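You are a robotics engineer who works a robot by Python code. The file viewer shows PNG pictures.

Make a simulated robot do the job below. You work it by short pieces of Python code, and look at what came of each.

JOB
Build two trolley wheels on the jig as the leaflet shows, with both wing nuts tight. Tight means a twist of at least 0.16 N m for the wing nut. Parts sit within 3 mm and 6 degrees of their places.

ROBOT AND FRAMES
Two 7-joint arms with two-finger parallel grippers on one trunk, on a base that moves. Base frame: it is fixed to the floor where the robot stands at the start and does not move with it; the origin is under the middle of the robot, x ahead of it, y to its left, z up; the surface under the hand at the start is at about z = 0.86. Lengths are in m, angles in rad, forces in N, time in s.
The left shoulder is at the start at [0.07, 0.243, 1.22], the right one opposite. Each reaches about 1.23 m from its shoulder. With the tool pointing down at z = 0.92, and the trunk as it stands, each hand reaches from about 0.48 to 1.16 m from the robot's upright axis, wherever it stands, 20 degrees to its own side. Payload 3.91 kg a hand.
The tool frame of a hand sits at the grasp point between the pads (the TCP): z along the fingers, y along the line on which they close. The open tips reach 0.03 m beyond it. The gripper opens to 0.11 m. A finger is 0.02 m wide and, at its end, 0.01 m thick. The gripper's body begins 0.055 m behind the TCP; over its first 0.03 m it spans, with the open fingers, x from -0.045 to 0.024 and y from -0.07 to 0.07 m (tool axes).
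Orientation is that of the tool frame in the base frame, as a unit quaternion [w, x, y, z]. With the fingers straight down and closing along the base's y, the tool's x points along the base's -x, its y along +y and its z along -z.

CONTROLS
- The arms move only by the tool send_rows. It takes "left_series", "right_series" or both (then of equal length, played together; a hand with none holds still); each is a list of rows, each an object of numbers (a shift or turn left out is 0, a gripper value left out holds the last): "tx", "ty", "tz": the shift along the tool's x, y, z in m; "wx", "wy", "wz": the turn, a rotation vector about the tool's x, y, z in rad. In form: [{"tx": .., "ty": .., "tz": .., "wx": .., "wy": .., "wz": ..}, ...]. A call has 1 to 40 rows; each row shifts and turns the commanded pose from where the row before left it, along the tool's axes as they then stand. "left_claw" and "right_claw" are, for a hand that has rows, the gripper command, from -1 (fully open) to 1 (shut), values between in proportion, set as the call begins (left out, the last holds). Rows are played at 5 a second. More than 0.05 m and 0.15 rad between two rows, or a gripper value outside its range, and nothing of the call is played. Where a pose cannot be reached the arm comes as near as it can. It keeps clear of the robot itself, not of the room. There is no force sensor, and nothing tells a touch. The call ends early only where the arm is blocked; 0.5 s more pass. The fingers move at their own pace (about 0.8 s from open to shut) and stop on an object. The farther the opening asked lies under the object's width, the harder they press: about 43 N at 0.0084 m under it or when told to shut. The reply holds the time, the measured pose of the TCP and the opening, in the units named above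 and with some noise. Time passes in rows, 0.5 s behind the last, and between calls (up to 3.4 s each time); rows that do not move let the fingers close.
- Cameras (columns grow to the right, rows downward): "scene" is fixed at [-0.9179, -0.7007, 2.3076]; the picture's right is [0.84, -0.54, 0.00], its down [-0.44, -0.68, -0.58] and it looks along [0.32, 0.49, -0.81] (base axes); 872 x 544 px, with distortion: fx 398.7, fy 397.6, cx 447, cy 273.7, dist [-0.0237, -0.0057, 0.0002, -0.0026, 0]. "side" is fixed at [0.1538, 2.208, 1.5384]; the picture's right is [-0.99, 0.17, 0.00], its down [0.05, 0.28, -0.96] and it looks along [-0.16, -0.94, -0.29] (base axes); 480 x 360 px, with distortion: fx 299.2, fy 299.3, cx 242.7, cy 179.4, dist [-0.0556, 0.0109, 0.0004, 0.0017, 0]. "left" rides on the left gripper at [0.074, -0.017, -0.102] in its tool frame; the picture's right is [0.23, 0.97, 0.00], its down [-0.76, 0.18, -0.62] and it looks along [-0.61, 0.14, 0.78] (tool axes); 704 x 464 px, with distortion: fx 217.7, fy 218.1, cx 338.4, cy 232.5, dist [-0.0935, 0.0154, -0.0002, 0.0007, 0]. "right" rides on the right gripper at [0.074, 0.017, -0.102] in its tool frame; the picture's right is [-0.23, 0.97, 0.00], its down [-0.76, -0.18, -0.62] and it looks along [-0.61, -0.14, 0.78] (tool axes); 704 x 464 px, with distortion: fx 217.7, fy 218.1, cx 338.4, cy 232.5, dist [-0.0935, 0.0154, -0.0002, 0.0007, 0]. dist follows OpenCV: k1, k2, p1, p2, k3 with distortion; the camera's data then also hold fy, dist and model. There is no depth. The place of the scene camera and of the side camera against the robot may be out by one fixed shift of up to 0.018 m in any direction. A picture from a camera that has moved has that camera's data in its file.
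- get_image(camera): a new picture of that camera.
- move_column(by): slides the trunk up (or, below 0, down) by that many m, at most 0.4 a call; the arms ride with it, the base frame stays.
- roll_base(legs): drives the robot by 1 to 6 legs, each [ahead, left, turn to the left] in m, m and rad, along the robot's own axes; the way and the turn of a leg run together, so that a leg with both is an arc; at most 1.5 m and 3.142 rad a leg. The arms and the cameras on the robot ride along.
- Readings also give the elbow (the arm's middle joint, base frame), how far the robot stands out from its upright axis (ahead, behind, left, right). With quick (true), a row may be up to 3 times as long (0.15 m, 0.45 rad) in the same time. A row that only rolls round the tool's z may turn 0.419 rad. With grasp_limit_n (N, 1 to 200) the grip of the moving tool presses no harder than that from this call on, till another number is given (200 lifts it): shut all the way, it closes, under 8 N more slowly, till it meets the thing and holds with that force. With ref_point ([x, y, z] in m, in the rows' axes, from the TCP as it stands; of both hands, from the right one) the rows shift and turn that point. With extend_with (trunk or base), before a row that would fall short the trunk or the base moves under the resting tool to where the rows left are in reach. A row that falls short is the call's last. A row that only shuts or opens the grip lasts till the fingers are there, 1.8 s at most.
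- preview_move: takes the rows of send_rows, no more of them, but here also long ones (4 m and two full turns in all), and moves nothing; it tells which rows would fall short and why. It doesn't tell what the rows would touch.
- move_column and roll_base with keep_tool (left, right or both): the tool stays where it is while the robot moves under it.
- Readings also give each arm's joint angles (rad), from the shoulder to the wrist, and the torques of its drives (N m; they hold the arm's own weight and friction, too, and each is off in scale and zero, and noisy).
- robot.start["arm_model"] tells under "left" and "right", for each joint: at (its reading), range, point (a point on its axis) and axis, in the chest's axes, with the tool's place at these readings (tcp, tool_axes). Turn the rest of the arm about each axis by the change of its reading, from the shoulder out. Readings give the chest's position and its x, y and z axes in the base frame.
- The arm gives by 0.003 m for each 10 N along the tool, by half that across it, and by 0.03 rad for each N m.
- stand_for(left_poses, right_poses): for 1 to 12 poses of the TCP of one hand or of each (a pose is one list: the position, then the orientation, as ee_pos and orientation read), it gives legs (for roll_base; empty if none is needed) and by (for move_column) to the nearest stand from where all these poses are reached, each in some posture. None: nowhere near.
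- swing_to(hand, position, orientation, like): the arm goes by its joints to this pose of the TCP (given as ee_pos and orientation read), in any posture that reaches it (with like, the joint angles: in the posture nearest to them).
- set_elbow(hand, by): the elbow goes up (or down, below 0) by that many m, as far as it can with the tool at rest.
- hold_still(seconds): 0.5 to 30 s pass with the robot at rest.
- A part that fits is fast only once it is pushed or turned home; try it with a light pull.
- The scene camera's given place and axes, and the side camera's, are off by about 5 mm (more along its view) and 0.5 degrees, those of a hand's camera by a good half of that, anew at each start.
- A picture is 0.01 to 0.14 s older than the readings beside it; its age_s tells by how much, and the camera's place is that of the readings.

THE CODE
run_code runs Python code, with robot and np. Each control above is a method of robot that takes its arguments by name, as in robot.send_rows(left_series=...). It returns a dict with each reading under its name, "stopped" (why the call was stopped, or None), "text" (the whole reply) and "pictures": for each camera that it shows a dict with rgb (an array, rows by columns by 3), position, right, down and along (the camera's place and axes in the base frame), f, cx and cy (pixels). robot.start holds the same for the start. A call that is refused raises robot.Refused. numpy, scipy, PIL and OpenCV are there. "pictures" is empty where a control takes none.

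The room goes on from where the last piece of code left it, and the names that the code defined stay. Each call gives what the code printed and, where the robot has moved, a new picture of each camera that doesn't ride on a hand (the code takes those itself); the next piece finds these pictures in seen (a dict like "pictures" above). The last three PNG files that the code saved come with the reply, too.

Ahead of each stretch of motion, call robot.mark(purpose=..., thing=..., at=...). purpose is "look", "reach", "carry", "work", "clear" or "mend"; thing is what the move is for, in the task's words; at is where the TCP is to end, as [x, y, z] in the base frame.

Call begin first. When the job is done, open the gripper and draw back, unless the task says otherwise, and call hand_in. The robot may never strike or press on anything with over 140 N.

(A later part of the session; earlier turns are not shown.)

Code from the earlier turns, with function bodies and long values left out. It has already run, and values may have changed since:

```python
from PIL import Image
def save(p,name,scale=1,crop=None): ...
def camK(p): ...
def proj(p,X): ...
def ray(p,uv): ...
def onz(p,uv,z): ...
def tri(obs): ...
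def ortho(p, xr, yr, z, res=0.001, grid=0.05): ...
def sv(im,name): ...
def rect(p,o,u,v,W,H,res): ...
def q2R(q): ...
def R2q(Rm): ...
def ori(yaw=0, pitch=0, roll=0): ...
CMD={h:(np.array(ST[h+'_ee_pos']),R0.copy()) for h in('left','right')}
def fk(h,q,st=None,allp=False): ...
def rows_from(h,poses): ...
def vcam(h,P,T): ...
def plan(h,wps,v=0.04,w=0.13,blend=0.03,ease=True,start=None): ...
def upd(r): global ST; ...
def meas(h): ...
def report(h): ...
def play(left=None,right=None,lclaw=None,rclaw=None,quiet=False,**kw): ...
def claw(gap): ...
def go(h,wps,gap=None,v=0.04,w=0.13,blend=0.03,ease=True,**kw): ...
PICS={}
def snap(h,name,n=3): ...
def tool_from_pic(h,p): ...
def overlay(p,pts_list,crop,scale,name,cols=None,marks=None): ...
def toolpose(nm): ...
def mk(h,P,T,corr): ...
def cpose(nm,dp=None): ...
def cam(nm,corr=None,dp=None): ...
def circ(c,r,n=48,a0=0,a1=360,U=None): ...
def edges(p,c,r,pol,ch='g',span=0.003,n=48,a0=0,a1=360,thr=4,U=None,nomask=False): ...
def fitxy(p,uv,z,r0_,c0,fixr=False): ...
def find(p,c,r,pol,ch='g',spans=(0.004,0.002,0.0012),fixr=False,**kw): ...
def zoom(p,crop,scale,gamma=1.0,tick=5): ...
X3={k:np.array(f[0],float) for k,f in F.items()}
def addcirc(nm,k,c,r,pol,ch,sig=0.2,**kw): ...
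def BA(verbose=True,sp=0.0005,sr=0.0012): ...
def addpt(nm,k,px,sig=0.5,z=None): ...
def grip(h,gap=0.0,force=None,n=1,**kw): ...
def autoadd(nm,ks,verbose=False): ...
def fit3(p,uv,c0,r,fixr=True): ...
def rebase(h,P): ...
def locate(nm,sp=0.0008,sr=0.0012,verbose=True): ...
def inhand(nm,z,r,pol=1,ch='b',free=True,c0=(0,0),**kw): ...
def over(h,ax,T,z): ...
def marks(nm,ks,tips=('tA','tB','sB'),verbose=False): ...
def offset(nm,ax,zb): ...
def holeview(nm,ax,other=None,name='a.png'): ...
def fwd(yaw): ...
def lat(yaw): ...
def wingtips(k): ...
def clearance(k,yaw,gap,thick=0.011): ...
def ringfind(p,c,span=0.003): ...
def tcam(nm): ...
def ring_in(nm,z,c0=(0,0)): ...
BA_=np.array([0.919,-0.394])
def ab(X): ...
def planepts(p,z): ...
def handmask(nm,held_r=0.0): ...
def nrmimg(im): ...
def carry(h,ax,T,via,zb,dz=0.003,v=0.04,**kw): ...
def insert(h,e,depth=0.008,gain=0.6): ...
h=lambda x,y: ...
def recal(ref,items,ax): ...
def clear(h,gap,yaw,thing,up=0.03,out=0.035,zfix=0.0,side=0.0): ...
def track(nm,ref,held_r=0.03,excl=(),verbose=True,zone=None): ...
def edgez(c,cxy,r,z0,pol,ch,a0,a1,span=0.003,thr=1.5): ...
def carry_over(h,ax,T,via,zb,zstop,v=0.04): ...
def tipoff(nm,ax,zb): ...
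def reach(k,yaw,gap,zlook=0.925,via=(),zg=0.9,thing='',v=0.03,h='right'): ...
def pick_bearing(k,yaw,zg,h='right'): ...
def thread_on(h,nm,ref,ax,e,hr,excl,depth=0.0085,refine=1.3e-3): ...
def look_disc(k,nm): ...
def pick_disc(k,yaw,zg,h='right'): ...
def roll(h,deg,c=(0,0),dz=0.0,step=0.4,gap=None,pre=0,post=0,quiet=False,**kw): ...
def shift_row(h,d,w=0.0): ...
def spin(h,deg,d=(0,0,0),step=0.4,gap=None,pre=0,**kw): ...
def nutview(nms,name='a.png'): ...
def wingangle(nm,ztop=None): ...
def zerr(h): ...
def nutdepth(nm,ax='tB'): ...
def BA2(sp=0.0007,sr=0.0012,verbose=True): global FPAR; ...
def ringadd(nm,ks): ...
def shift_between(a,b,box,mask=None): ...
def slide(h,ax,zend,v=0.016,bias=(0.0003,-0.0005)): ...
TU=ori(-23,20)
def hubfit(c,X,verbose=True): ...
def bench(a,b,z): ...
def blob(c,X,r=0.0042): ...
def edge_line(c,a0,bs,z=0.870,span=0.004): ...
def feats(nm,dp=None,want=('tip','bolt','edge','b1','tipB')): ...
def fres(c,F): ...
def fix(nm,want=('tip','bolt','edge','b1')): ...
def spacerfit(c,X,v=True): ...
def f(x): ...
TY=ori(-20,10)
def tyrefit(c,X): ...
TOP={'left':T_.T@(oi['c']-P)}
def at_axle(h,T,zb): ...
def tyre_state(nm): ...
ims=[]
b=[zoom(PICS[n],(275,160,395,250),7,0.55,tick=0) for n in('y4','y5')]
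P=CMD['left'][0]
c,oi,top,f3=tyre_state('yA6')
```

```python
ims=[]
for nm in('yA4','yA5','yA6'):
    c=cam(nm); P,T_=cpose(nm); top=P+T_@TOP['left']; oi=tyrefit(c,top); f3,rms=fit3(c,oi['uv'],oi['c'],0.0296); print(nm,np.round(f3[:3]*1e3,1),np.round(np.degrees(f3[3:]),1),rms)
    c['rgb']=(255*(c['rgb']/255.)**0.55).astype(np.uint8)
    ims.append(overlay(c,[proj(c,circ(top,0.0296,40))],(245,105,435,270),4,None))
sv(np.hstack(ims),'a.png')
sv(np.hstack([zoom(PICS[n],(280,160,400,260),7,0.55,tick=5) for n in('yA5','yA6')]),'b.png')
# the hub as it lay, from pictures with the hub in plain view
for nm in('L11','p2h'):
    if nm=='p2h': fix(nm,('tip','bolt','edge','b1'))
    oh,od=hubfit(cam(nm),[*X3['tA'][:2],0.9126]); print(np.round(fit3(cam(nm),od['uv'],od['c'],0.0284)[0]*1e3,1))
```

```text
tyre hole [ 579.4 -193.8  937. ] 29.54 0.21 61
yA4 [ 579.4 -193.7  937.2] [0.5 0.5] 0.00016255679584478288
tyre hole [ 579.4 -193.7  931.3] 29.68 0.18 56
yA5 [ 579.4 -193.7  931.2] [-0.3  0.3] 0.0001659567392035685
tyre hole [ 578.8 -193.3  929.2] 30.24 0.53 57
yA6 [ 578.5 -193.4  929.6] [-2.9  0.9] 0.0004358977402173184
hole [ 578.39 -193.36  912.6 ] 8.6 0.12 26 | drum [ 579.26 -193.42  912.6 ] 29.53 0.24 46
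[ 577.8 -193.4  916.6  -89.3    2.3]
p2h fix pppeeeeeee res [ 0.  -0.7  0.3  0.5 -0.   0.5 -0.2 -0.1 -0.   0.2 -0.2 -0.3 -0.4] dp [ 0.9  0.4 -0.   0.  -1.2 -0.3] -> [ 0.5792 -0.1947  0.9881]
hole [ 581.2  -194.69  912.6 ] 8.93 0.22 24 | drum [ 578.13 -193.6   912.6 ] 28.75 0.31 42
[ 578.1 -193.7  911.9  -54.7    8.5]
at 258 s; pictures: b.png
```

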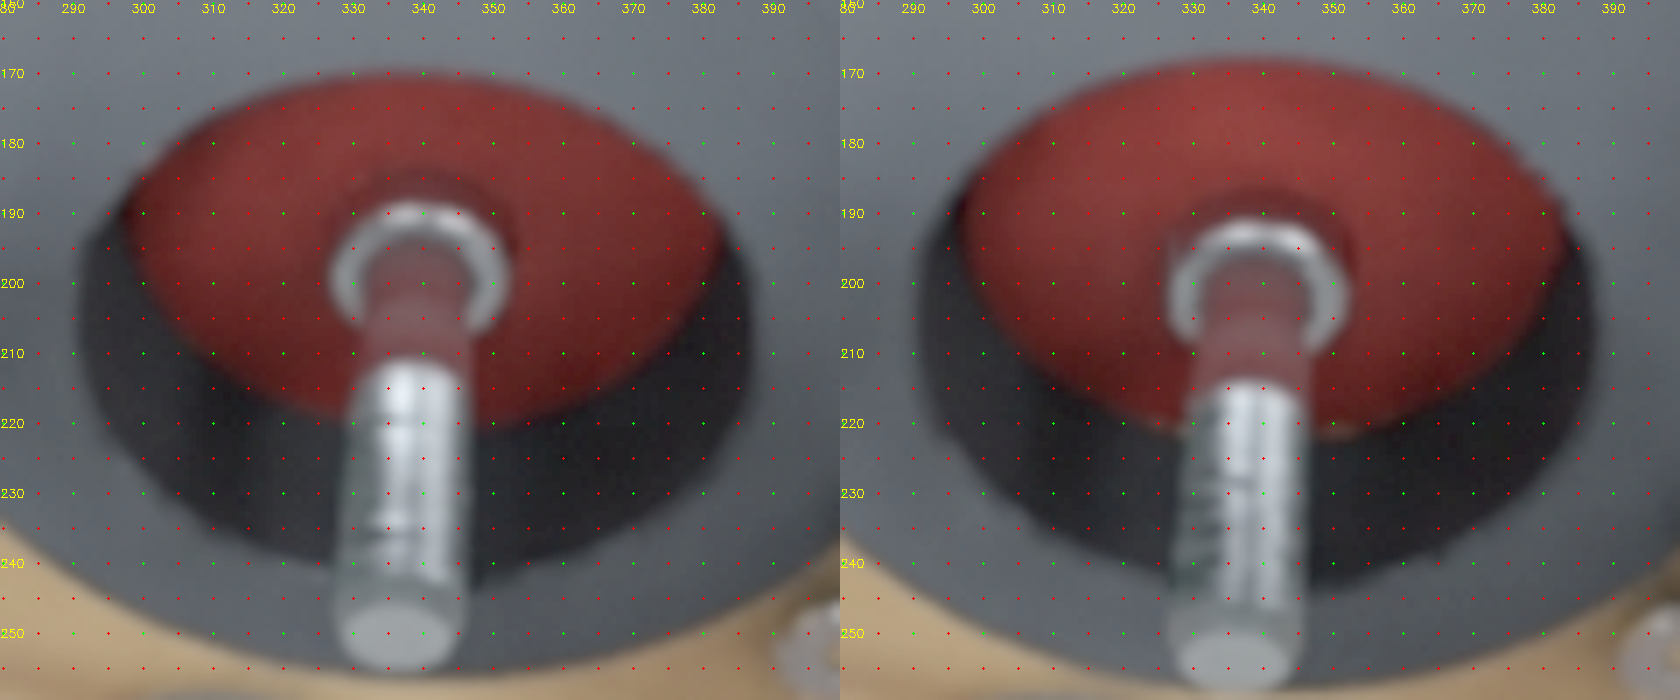

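```python
robot.mark(purpose='mend',thing='tyre of the second wheel',at=[0.5768,-0.1937,0.938])
play(left=[(np.array([0.5757,-0.1933,0.9452]),TY),(np.array([0.5769,-0.1937,0.9448]),TY),(np.array([0.5769,-0.1937,0.9425]),TY)])
c,oi,top,f3=tyre_state('yA7')
sv(np.hstack([zoom(PICS[n],(280,160,400,270),7,0.55,tick=5) for n in('yA6','yA7')]),'b.png')
```

```text
left t 258.9 pos [ 0.5772 -0.1955  0.9431] err mm [ 0.3 -1.8  0.6] rot mrad [2.5 1.2 0.1] gap 0.0994 
   q [1.552, 0.194, -1.738, 1.976, -1.838, 1.401, -1.67] tau [46.47, -0.35, 18.38, 1.76, 0.12, -0.2, 0.87] stop None
yA7 fix peeeeee res [ 0.3 -0.4 -0.2 -0.3 -0.2 -0.3 -0.3 -0.2] dp [ 0.8  0.8 -1.  -0.3 -0.4  0.1] -> [ 0.5779 -0.1941  0.942 ]
tyre hole [ 580.6 -194.7  925.7] 30.23 0.43 57
top [ 0.5809 -0.195   0.9257] offset mm [ 2.6  -0.95] free z 0.9262 tilt [-2.4  0.9]
at 259 s; pictures: scene, side, b.png
```

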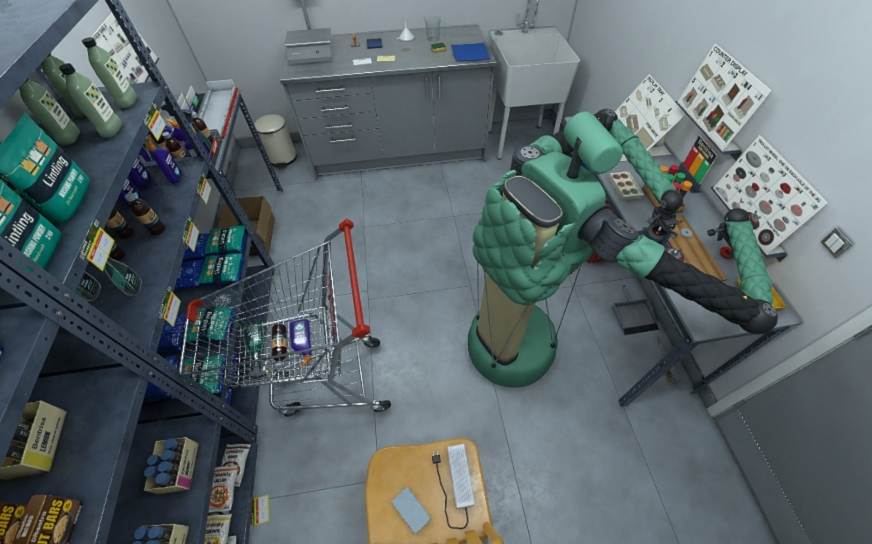

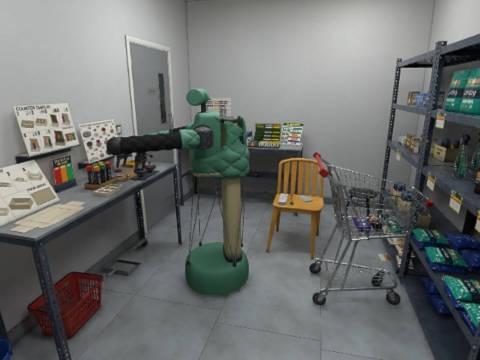

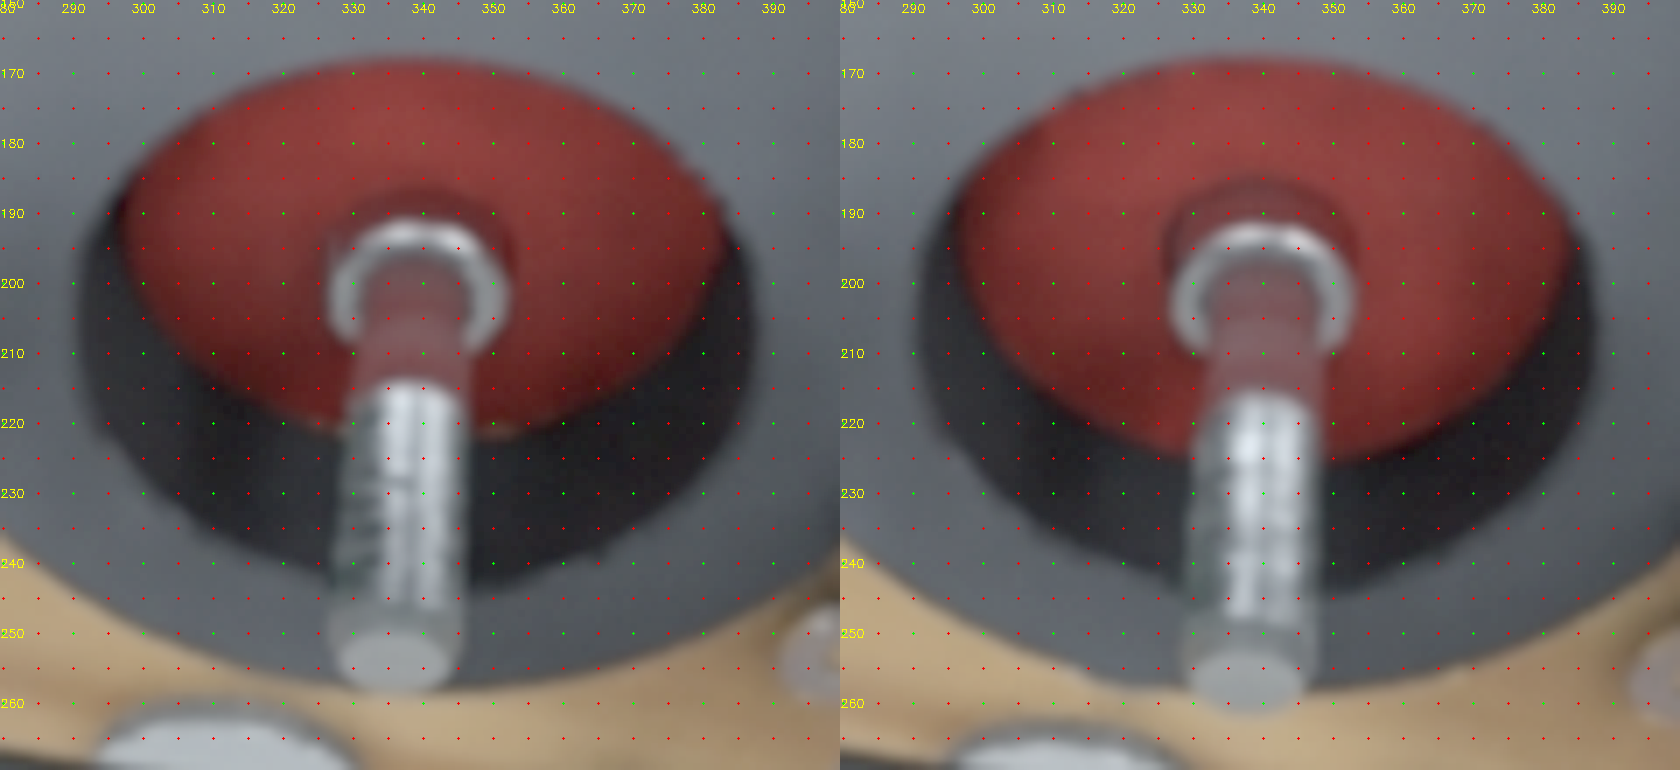

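```python
robot.mark(purpose='carry',thing='tyre of the second wheel',at=[0.5765,-0.1935,0.938])
play(left=[(np.array([0.5766,-0.1935,0.9395]),TY),(np.array([0.5764,-0.1934,0.9362]),TY)])
c,oi,top,f3=tyre_state('yA8')
sv(np.hstack([zoom(PICS[n],(280,160,400,280),7,0.55,tick=5) for n in('yA8','y6')]),'b.png')
```

```text
left t 259.6 pos [ 0.5762 -0.1942  0.9391] err mm [-0.2 -0.8  2.9] rot mrad [ 2.2 -0.7  0.2] gap 0.0994 
   q [1.548, 0.192, -1.742, 1.976, -1.845, 1.4, -1.67] tau [41.51, -0.06, 12.37, 3.58, 0.61, -0.1, 0.93] stop None
yA8 fix eeeeee res [ 0.  -0.1  0.  -0.1 -0.2 -0.3] dp [ 0.7 -0.3  0.1 -0.1 -0.1 -0. ] -> [ 0.5773 -0.1941  0.9395]
tyre hole [ 580.  -194.6  923.1] 30.28 0.35 50
top [ 0.5803 -0.1949  0.9231] offset mm [ 2.01 -0.85] free z 0.9239 tilt [-2.1  0.9]
at 260 s; pictures: scene, side, b.png
```

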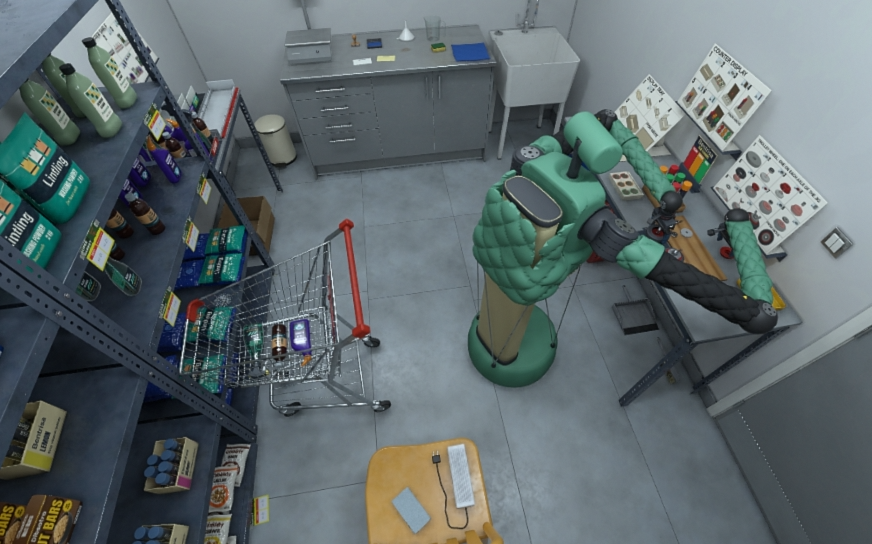

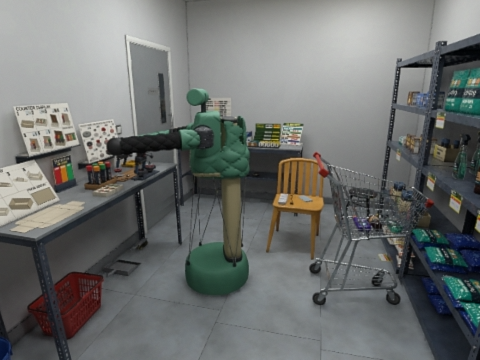

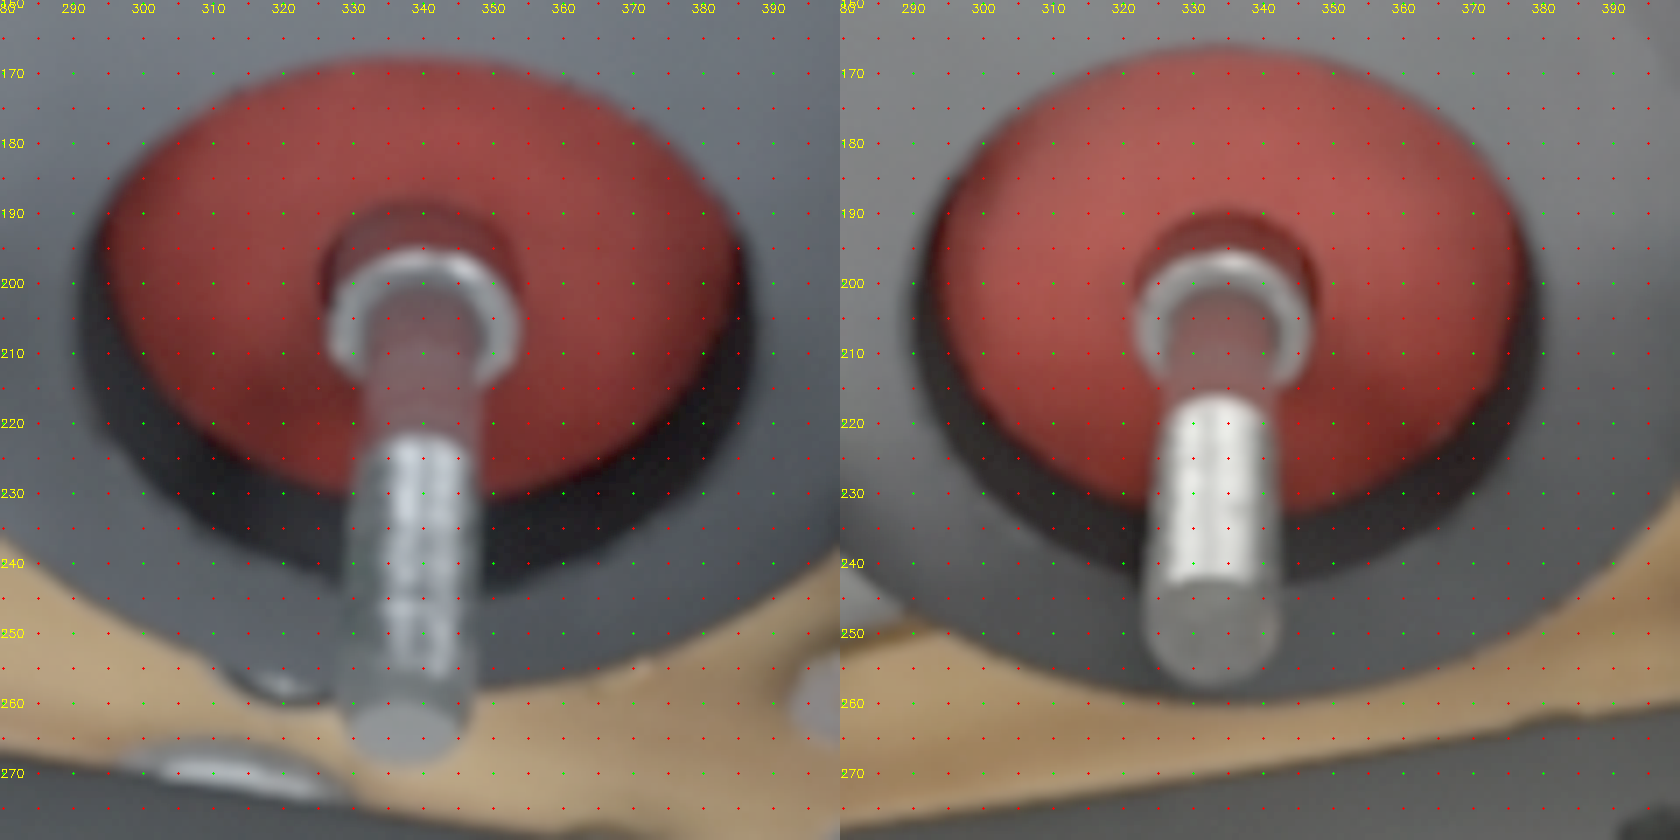

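```python
P=CMD['left'][0]+[0,0,0.0025]; E=bench(0.60,0.46,1.09)
robot.mark(purpose='clear',thing='tyre of the second wheel',at=E.tolist())
play(left=[(P,TY),(P,TY)]+plan('left',[(P+[0,0,0.068],ori(-20,3))],v=0.025,start=(P,TY)),lclaw=-1)
snap('left','yA9'); fix('yA9',('tip','edge','bolt','b1','tipB')); c=cam('yA9'); oi=tyrefit(c,[*X3['tA'][:2],0.922]); f3=fit3(c,oi['uv'],oi['c'],0.0296)[0]; print(np.round(f3[:3],4),np.round(np.degrees(f3[3:]),1))
c7=cam('y7'); o7=tyrefit(c7,[*X3['tB'][:2],0.922]); f7=fit3(c7,o7['uv'],o7['c'],0.0296)[0]; print(np.round(f7[:3],4),np.round(np.degrees(f7[3:]),1))
sv(np.hstack([overlay(c,[oi['uv']],(250,80,440,250),4,None),overlay(c7,[o7['uv']],(240,60,430,230),4,None)]),'a.png')
```

```text
left t 261.2 pos [ 0.5762 -0.194   1.0046] err mm [-0.2 -0.6 -2.1] rot mrad [-1.3 -2.2  1.3] gap 0.1099 
   q [1.6, 0.194, -1.653, 1.946, -1.639, 1.478, -1.733] tau [47.2, 0.77, 17.82, 1.4, 0.42, 0.04, 0.87] stop None
yA9 fix ppppeeeeeee res [ 0.6 -1.4 -1.1  0.4  0.8  0.6  0.1 -0.5 -0.4 -0.3 -0.4 -0.2 -0.5 -0.6
 -0.8] dp [-0.4  0.4  0.2 -0.4 -0.7 -0. ] -> [ 0.5756 -0.1939  1.0057]
tyre hole [ 579.7 -194.9  922. ] 29.7 0.19 67
[ 0.5793 -0.1947  0.9229] [0.5 0.4]
tyre hole [ 521.2 -325.7  922. ] 29.81 0.13 62
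[ 0.5209 -0.3255  0.923 ] [-0.2  0.3]
at 261 s; pictures: scene, side, a.png
```

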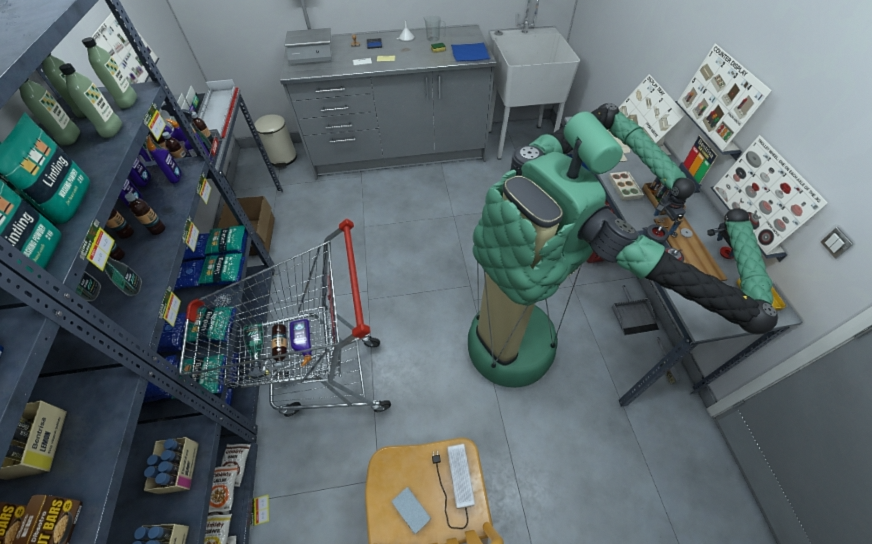

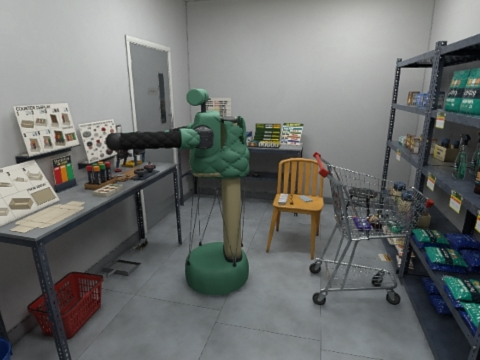

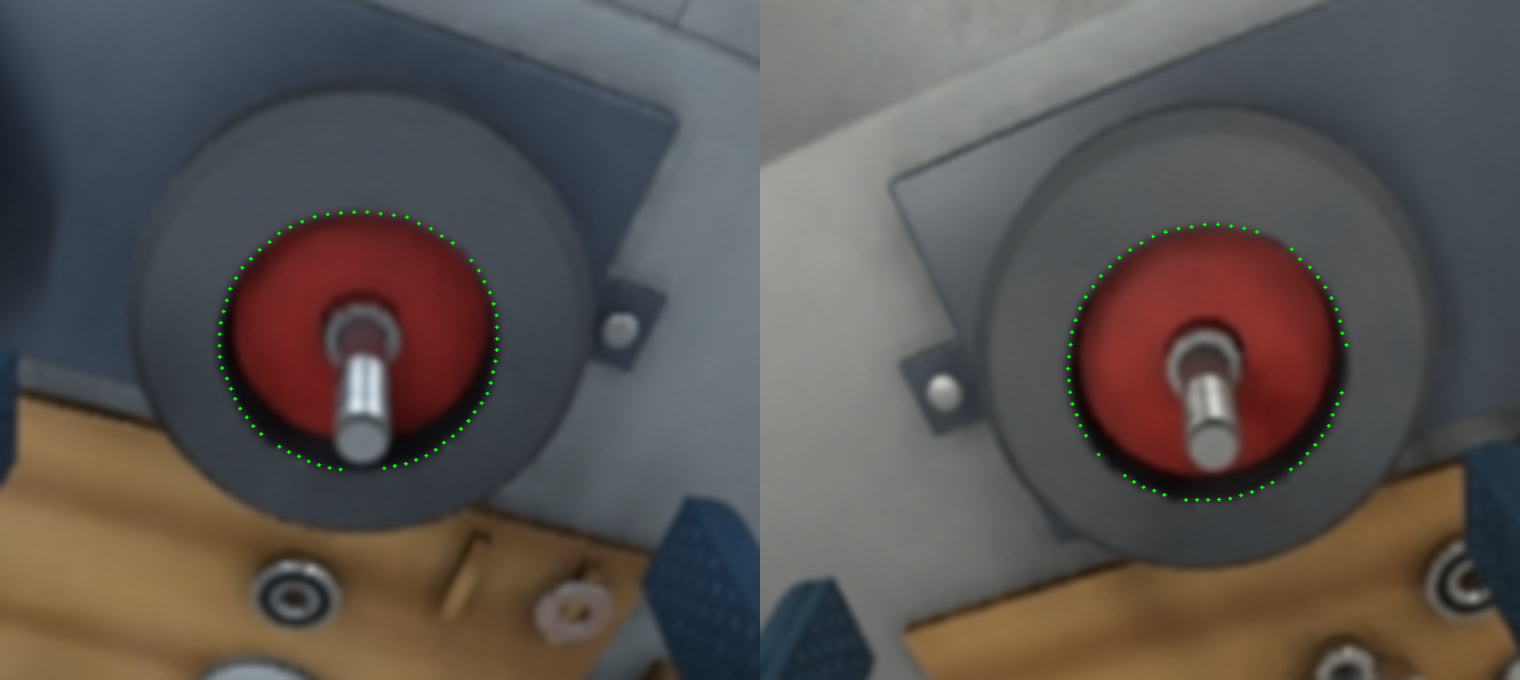

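```python
X3['yA']=np.array([0.5794,-0.1947,0.9225])
P=CMD['left'][0]
go('left',[(P+[0,0,0.03],ori(-20,2)),(E,ori(-20,0))],v=0.045,blend=0.025)
snap('right','uA2'); snap('left','L12')
def upfit(c,X,v=True):
    oo=find(c,X,0.0345,1,'r',spans=(0.004,0.002,0.0012),n=72,thr=3); op=find(c,oo['c'],0.0150,-1,'r',spans=(0.002,0.0015,0.001),n=48,thr=2)
    if v: print('rim',np.round(oo['c']*1e3,2),round(oo['r']*1e3,2),round(oo['rms']*1e3,2),oo['n'],'| pocket',np.round(op['c']*1e3,2),round(op['r']*1e3,2),round(op['rms']*1e3,2),op['n'])
    return oo,op
ims=[]
for nm,k in(('u1','uB'),('u3','uB'),('uA2','uA')):
    c=cam(nm); print(nm,toolpose(nm)[0],PICS[nm]['gap']); oo,op=upfit(c,X3[k]); ims.append(overlay(c,[oo['uv'],op['uv']],(280,130,395,255),5,None))
sv(np.hstack(ims),'a.png')
c=cam('uA2'); e0=np.array([0.955,-0.178,1.0]); e1=np.array([0.786,-0.568,1.0]); L=e0+(e1-e0)*np.linspace(0,1,60)[:,None]
overlay(c,[proj(c,L)],(0,0,704,464),2,'b.png');
```

```text
left t 263.8 pos [0.733  0.1869 1.0915] err mm [0.4 0.6 1.5] rot mrad [-3.9  0.7 -2.6] gap 0.1099 
   q [1.669, 0.829, -1.569, 1.925, -1.489, 1.609, -2.395] tau [44.36, -1.4, 17.53, 0.38, 0.35, 0.05, 0.92] stop None
u1 [ 0.54876151 -0.59246305  0.92748732] 0.0878
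rim [ 547.77 -591.59  873.33] 34.93 0.11 69 | pocket [ 547.73 -591.62  873.33] 15.61 0.2 45
u3 [ 0.54745901 -0.59104325  0.90314474] 0.067
rim [ 547.79 -591.26  873.33] 34.83 0.15 64 | pocket [ 547.72 -591.26  873.33] 15.46 0.21 43
uA2 [ 0.77147834 -0.42102064  0.9386042 ] 0.0882
rim [ 812.42 -441.79  873.41] 34.94 0.19 52 | pocket [ 812.94 -442.06  873.41] 15.6 0.35 44
at 264 s; pictures: scene, side, a.png, b.png
```

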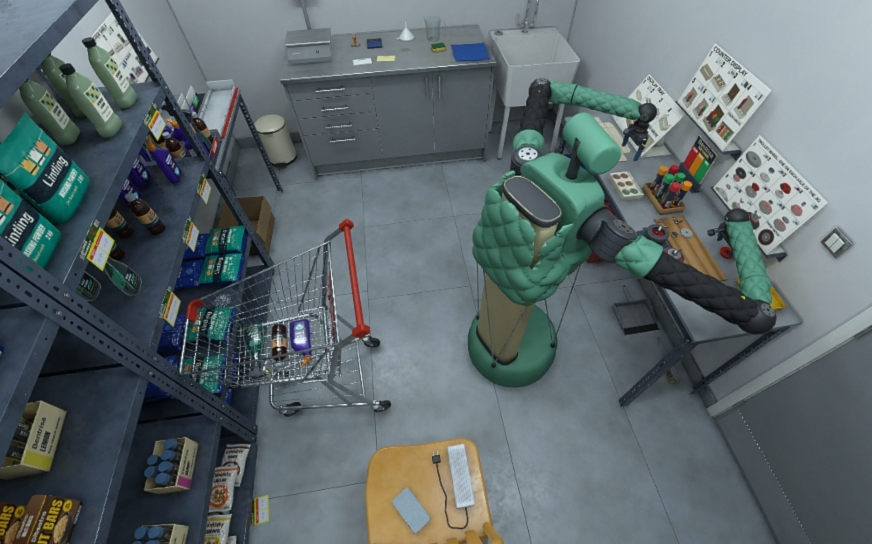

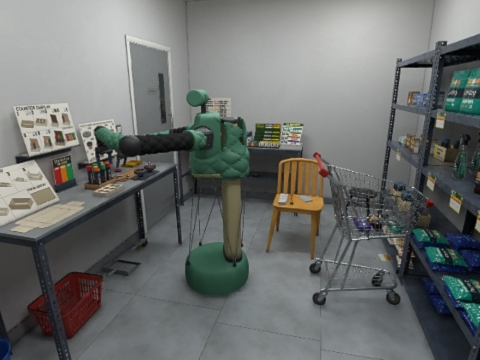

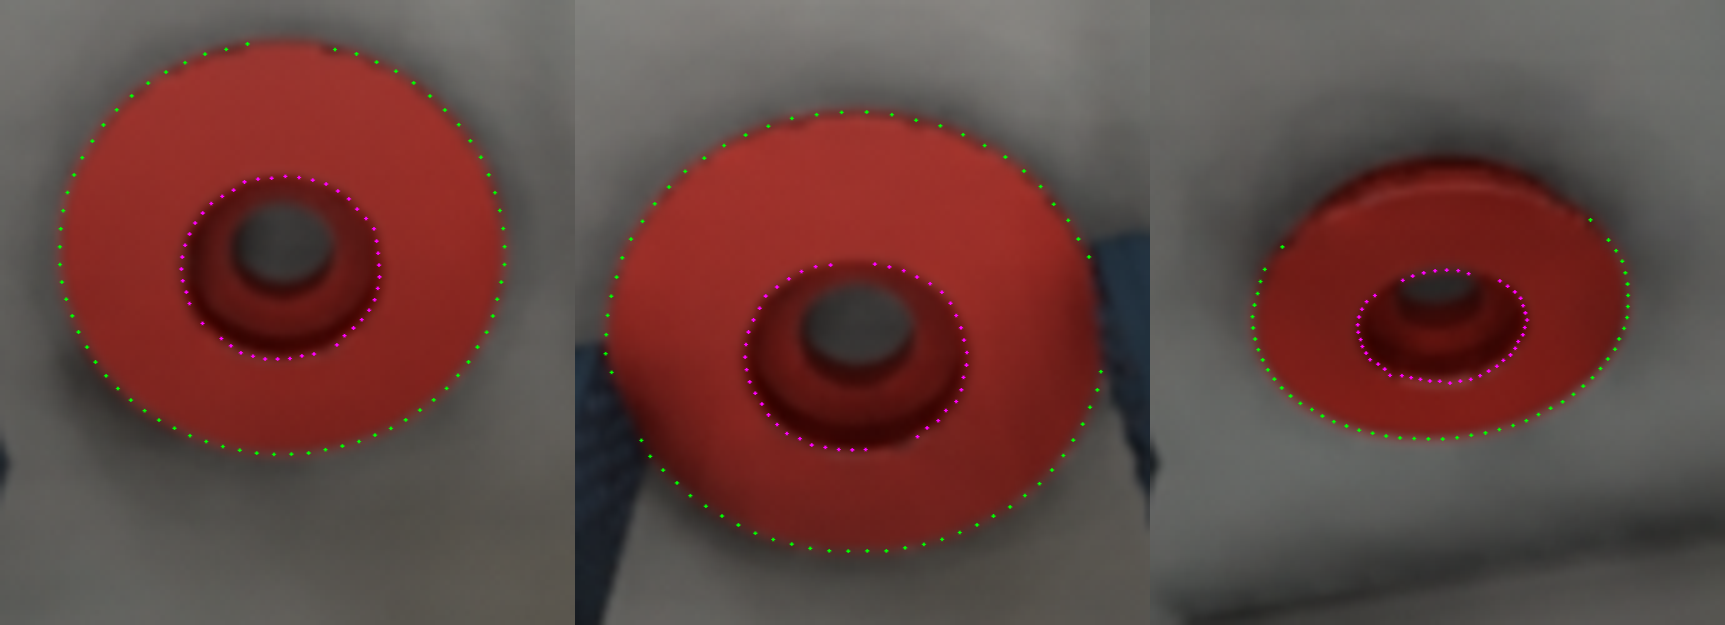

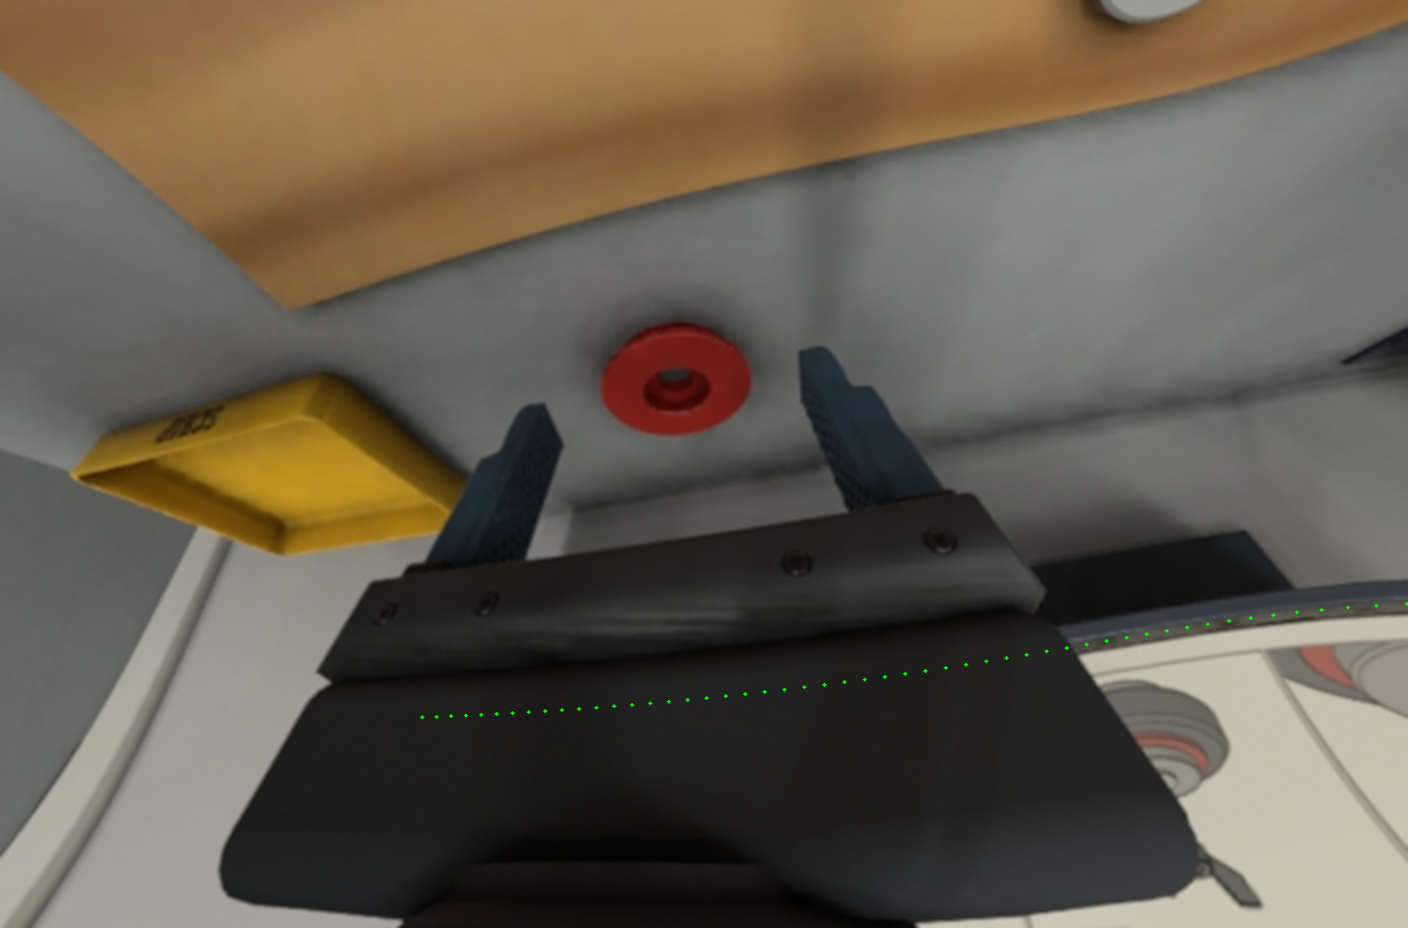

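```python
X3['uA']=np.array([0.8124,-0.4418,0.8734])
save(PICS['L12'],'a.png',2)
P,T_=CMD['right']; print(P)
a=Image.fromarray(seen['scene']['rgb']).crop((690,185,790,285)).resize((800,800),Image.BICUBIC); b=Image.fromarray(PICS['leaf']['rgb']).crop((504,150,704,400)).resize((640,800),Image.BICUBIC)
sv(np.hstack([np.array(a),np.array(b)]),'b.png')
```

```text
[ 0.76995309 -0.4236163   0.94      ]
at 264 s; pictures: a.png, b.png
```

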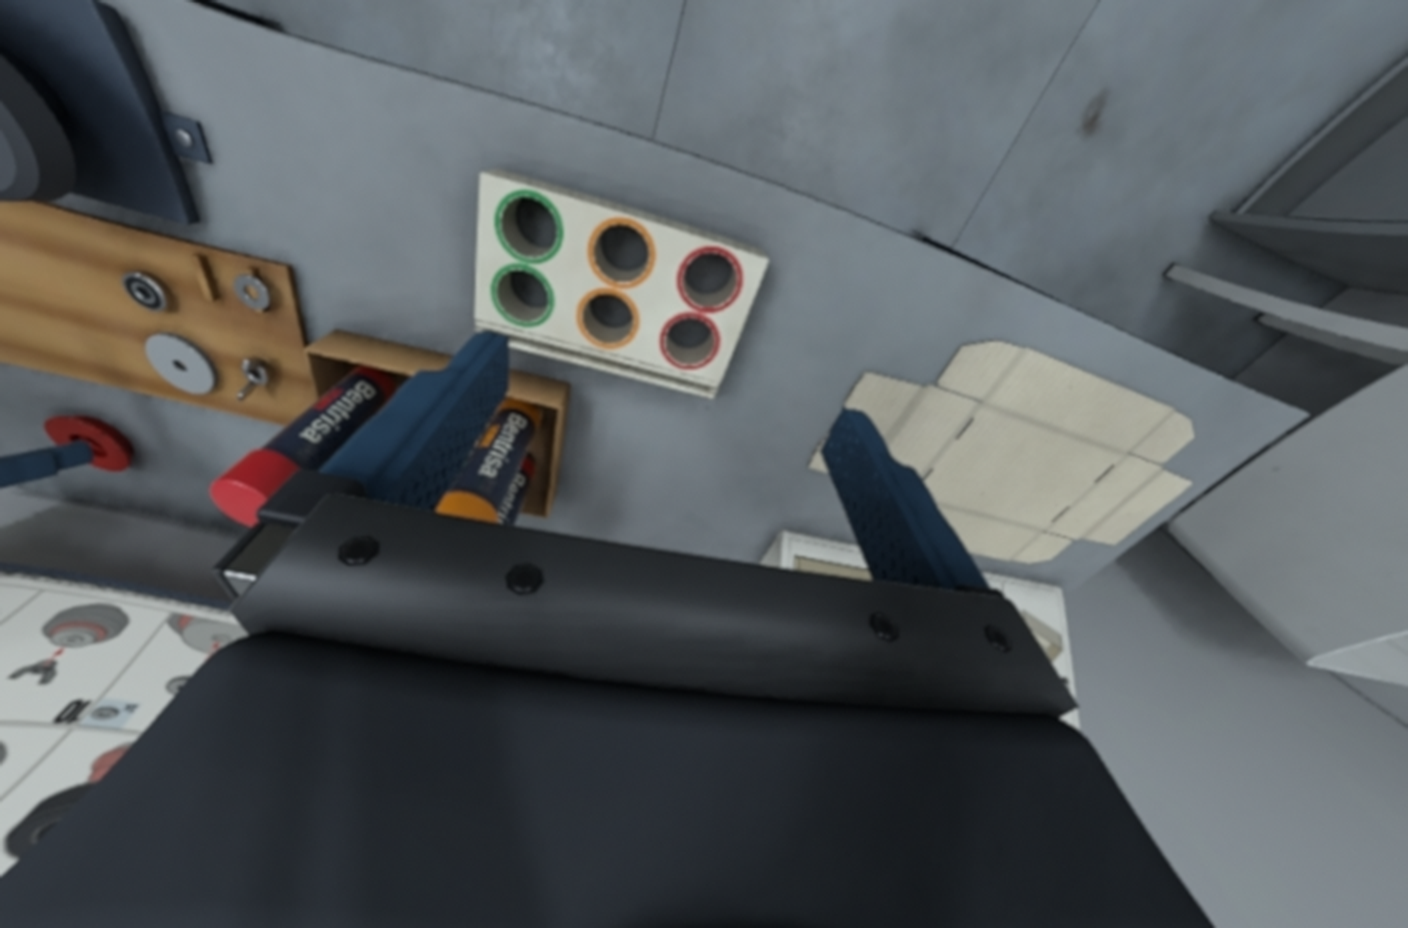

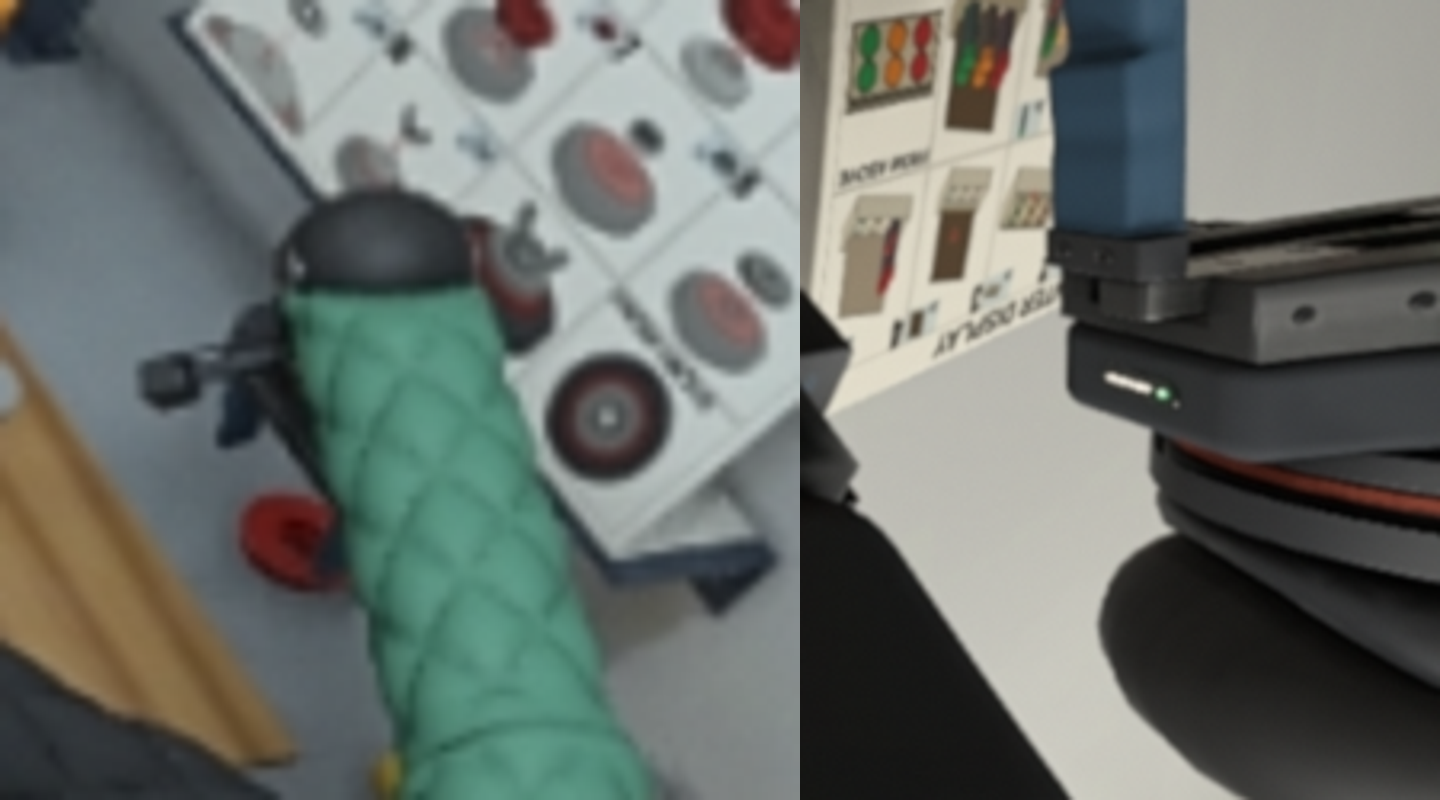

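```python
c=cam('L12')
for uv in((20,283),(60,289),(100,298)): print(np.round(ab(np.ravel(onz(c,np.array(uv,float),0.992))),3))
amin=min(ab(np.ravel(onz(c,np.array(uv,float),0.992)))[0] for uv in((20,283),(60,289),(100,298)))
assert amin>0.938
TU=ori(-23,22); G=np.r_[X3['uA'][:2],0.8682]-TU@[0.002,0,0.0335]; print(G,ab(G),[np.round([ab(G+TU@[-0.045,0,z])[0],(G+TU@[-0.045,0,z])[2]],3) for z in(-0.055,-0.085,-0.11)])
robot.mark(purpose='reach',thing='upper hub half of the second wheel',at=G.tolist())
go('right',[(G+np.r_[-0.010*BA_,0.010],TU),(G,TU)],v=0.012,blend=0.008)
snap('right','uA3'); c=cam('uA3'); P,T_=cpose('uA3'); oo,op=upfit(c,X3['uA']); print(P,'top in tool',np.round(T_.T@(oo['c']-P)*1e3,1),'wanted',np.round(TU.T@(X3['uA']-G)*1e3,1))
overlay(c,[oo['uv'],op['uv']],(104,60,704,360),2,'a.png');
```

```text
[ 0.939 -0.01 ]
[0.937 0.052]
[0.941 0.118]
Traceback (most recent call last):
  File "code141", line 4, in <module>
    assert amin>0.938
           ^^^^^^^^^^
AssertionError
at 264 s; pictures: none, as the robot has not moved
```

```python
TU=ori(-23,24); G=np.r_[X3['uA'][:2],0.8682]-TU@[0.002,0,0.0335]; print(G,ab(G),[np.round([ab(G+TU@[-0.045,0,z])[0],(G+TU@[-0.045,0,z])[2]],3) for z in(-0.055,-0.085,-0.11)])
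robot.mark(purpose='reach',thing='upper hub half of the second wheel',at=G.tolist())
go('right',[(G+np.r_[-0.012*BA_,0.010],TU),(G,TU)],v=0.012,blend=0.008)
snap('right','uA3'); c=cam('uA3'); P,T_=cpose('uA3'); oo,op=upfit(c,X3['uA']); print(P,'top in tool',np.round(T_.T@(oo['c']-P)*1e3,1),'wanted',np.round(TU.T@(X3['uA']-G)*1e3,1))
overlay(c,[oo['uv'],op['uv']],(104,60,704,360),2,'a.png');
```

```text
[ 0.80153934 -0.43718992  0.89961725] [ 0.90886749 -0.08597104] [array([0.928, 0.968]), array([0.915, 0.996]), array([0.905, 1.018])]
right t 265.4 pos [ 0.8002 -0.4374  0.8993] err mm [-1.3 -0.2 -0.3] rot mrad [ 2.   3.3 -1.7] gap 0.0882 
   q [1.145, 1.105, -1.306, 1.852, -2.176, 1.335, -1.951] tau [36.54, 21.23, 13.69, 4.86, -0.38, -0.26, -0.22] stop None
rim [ 812.85 -443.12  873.4 ] 35.27 0.31 53 | pocket [ 813.68 -443.42  873.4 ] 15.96 0.19 32
[ 0.80054289 -0.43710191  0.89973506] top in tool [-1.9 -0.7 29.6] wanted [-0.1  0.  28.7]
at 265 s; pictures: scene, side, a.png
```

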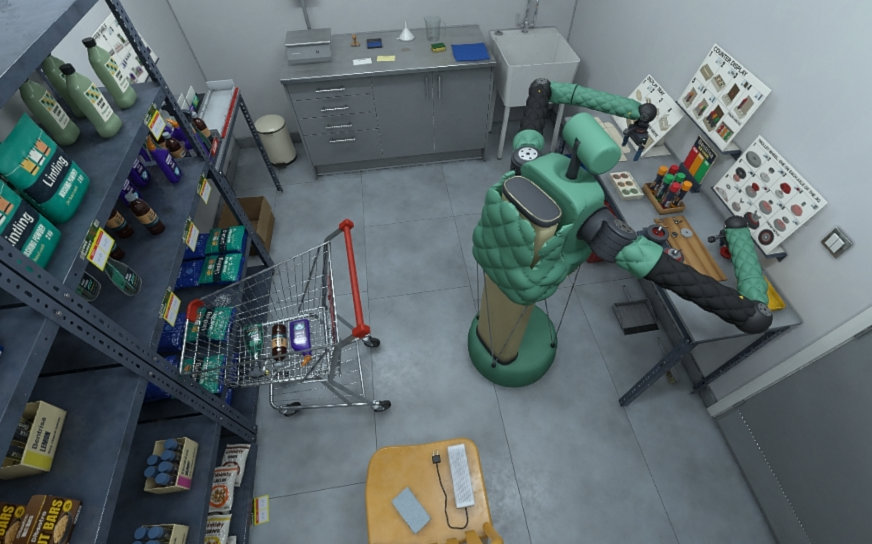

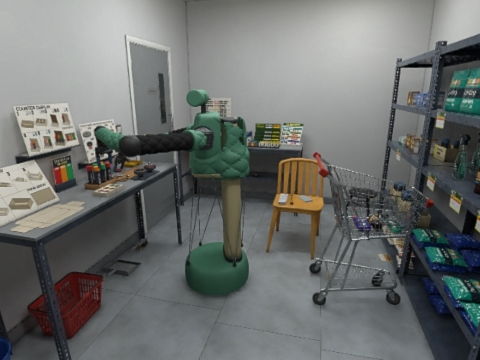

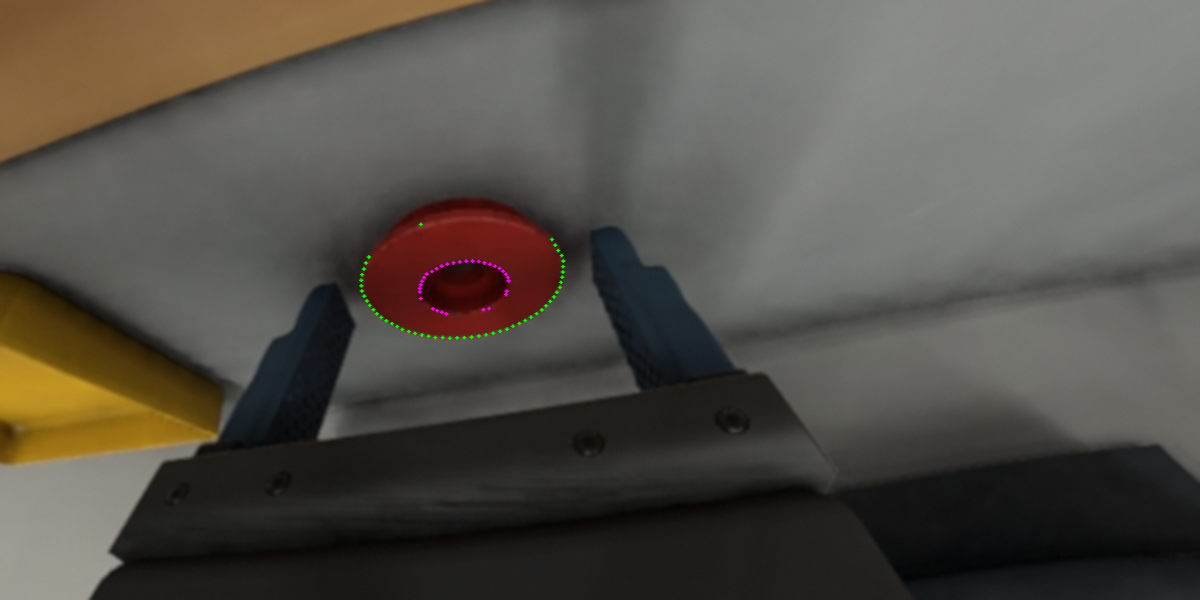

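```python
P=CMD['right'][0]+np.r_[0.0015*BA_,-0.0004]
play(right=[(P,TU)]*3,rclaw=1.0,grasp_limit_n=28)
snap('right','uA4'); c=cam('uA4'); P,T_=cpose('uA4'); oo,op=upfit(c,X3['uA']); f3,rms=fit3(c,oo['uv'],oo['c'],0.0349); print(P,'top in tool',np.round(T_.T@(oo['c']-P)*1e3,1),'free',np.round(T_.T@(f3[:3]-P)*1e3,1),np.round(np.degrees(f3[3:]),1),rms)
overlay(c,[oo['uv'],op['uv']],(260,140,420,260),7,'a.png');
```

```text
right t 266.4 pos [ 0.8038 -0.4382  0.8976] err mm [ 0.9 -0.4 -1.6] rot mrad [-0.8 -0.6 -2.3] gap 0.0688 
   q [1.145, 1.103, -1.306, 1.847, -2.18, 1.333, -1.953] tau [37.35, 20.33, 12.68, 4.62, -0.28, -0.32, -0.2] stop None
rim [ 813.77 -442.45  873.4 ] 34.88 0.24 47 | pocket [ 814.03 -442.25  873.4 ] 15.45 0.25 35
[ 0.80361542 -0.43761322  0.89816858] top in tool [-0.2 -0.4 27.2] free [ 0.  -0.4 27.6] [-0.9  0.4] 0.00016908680171075086
at 266 s; pictures: scene, side, a.png
```

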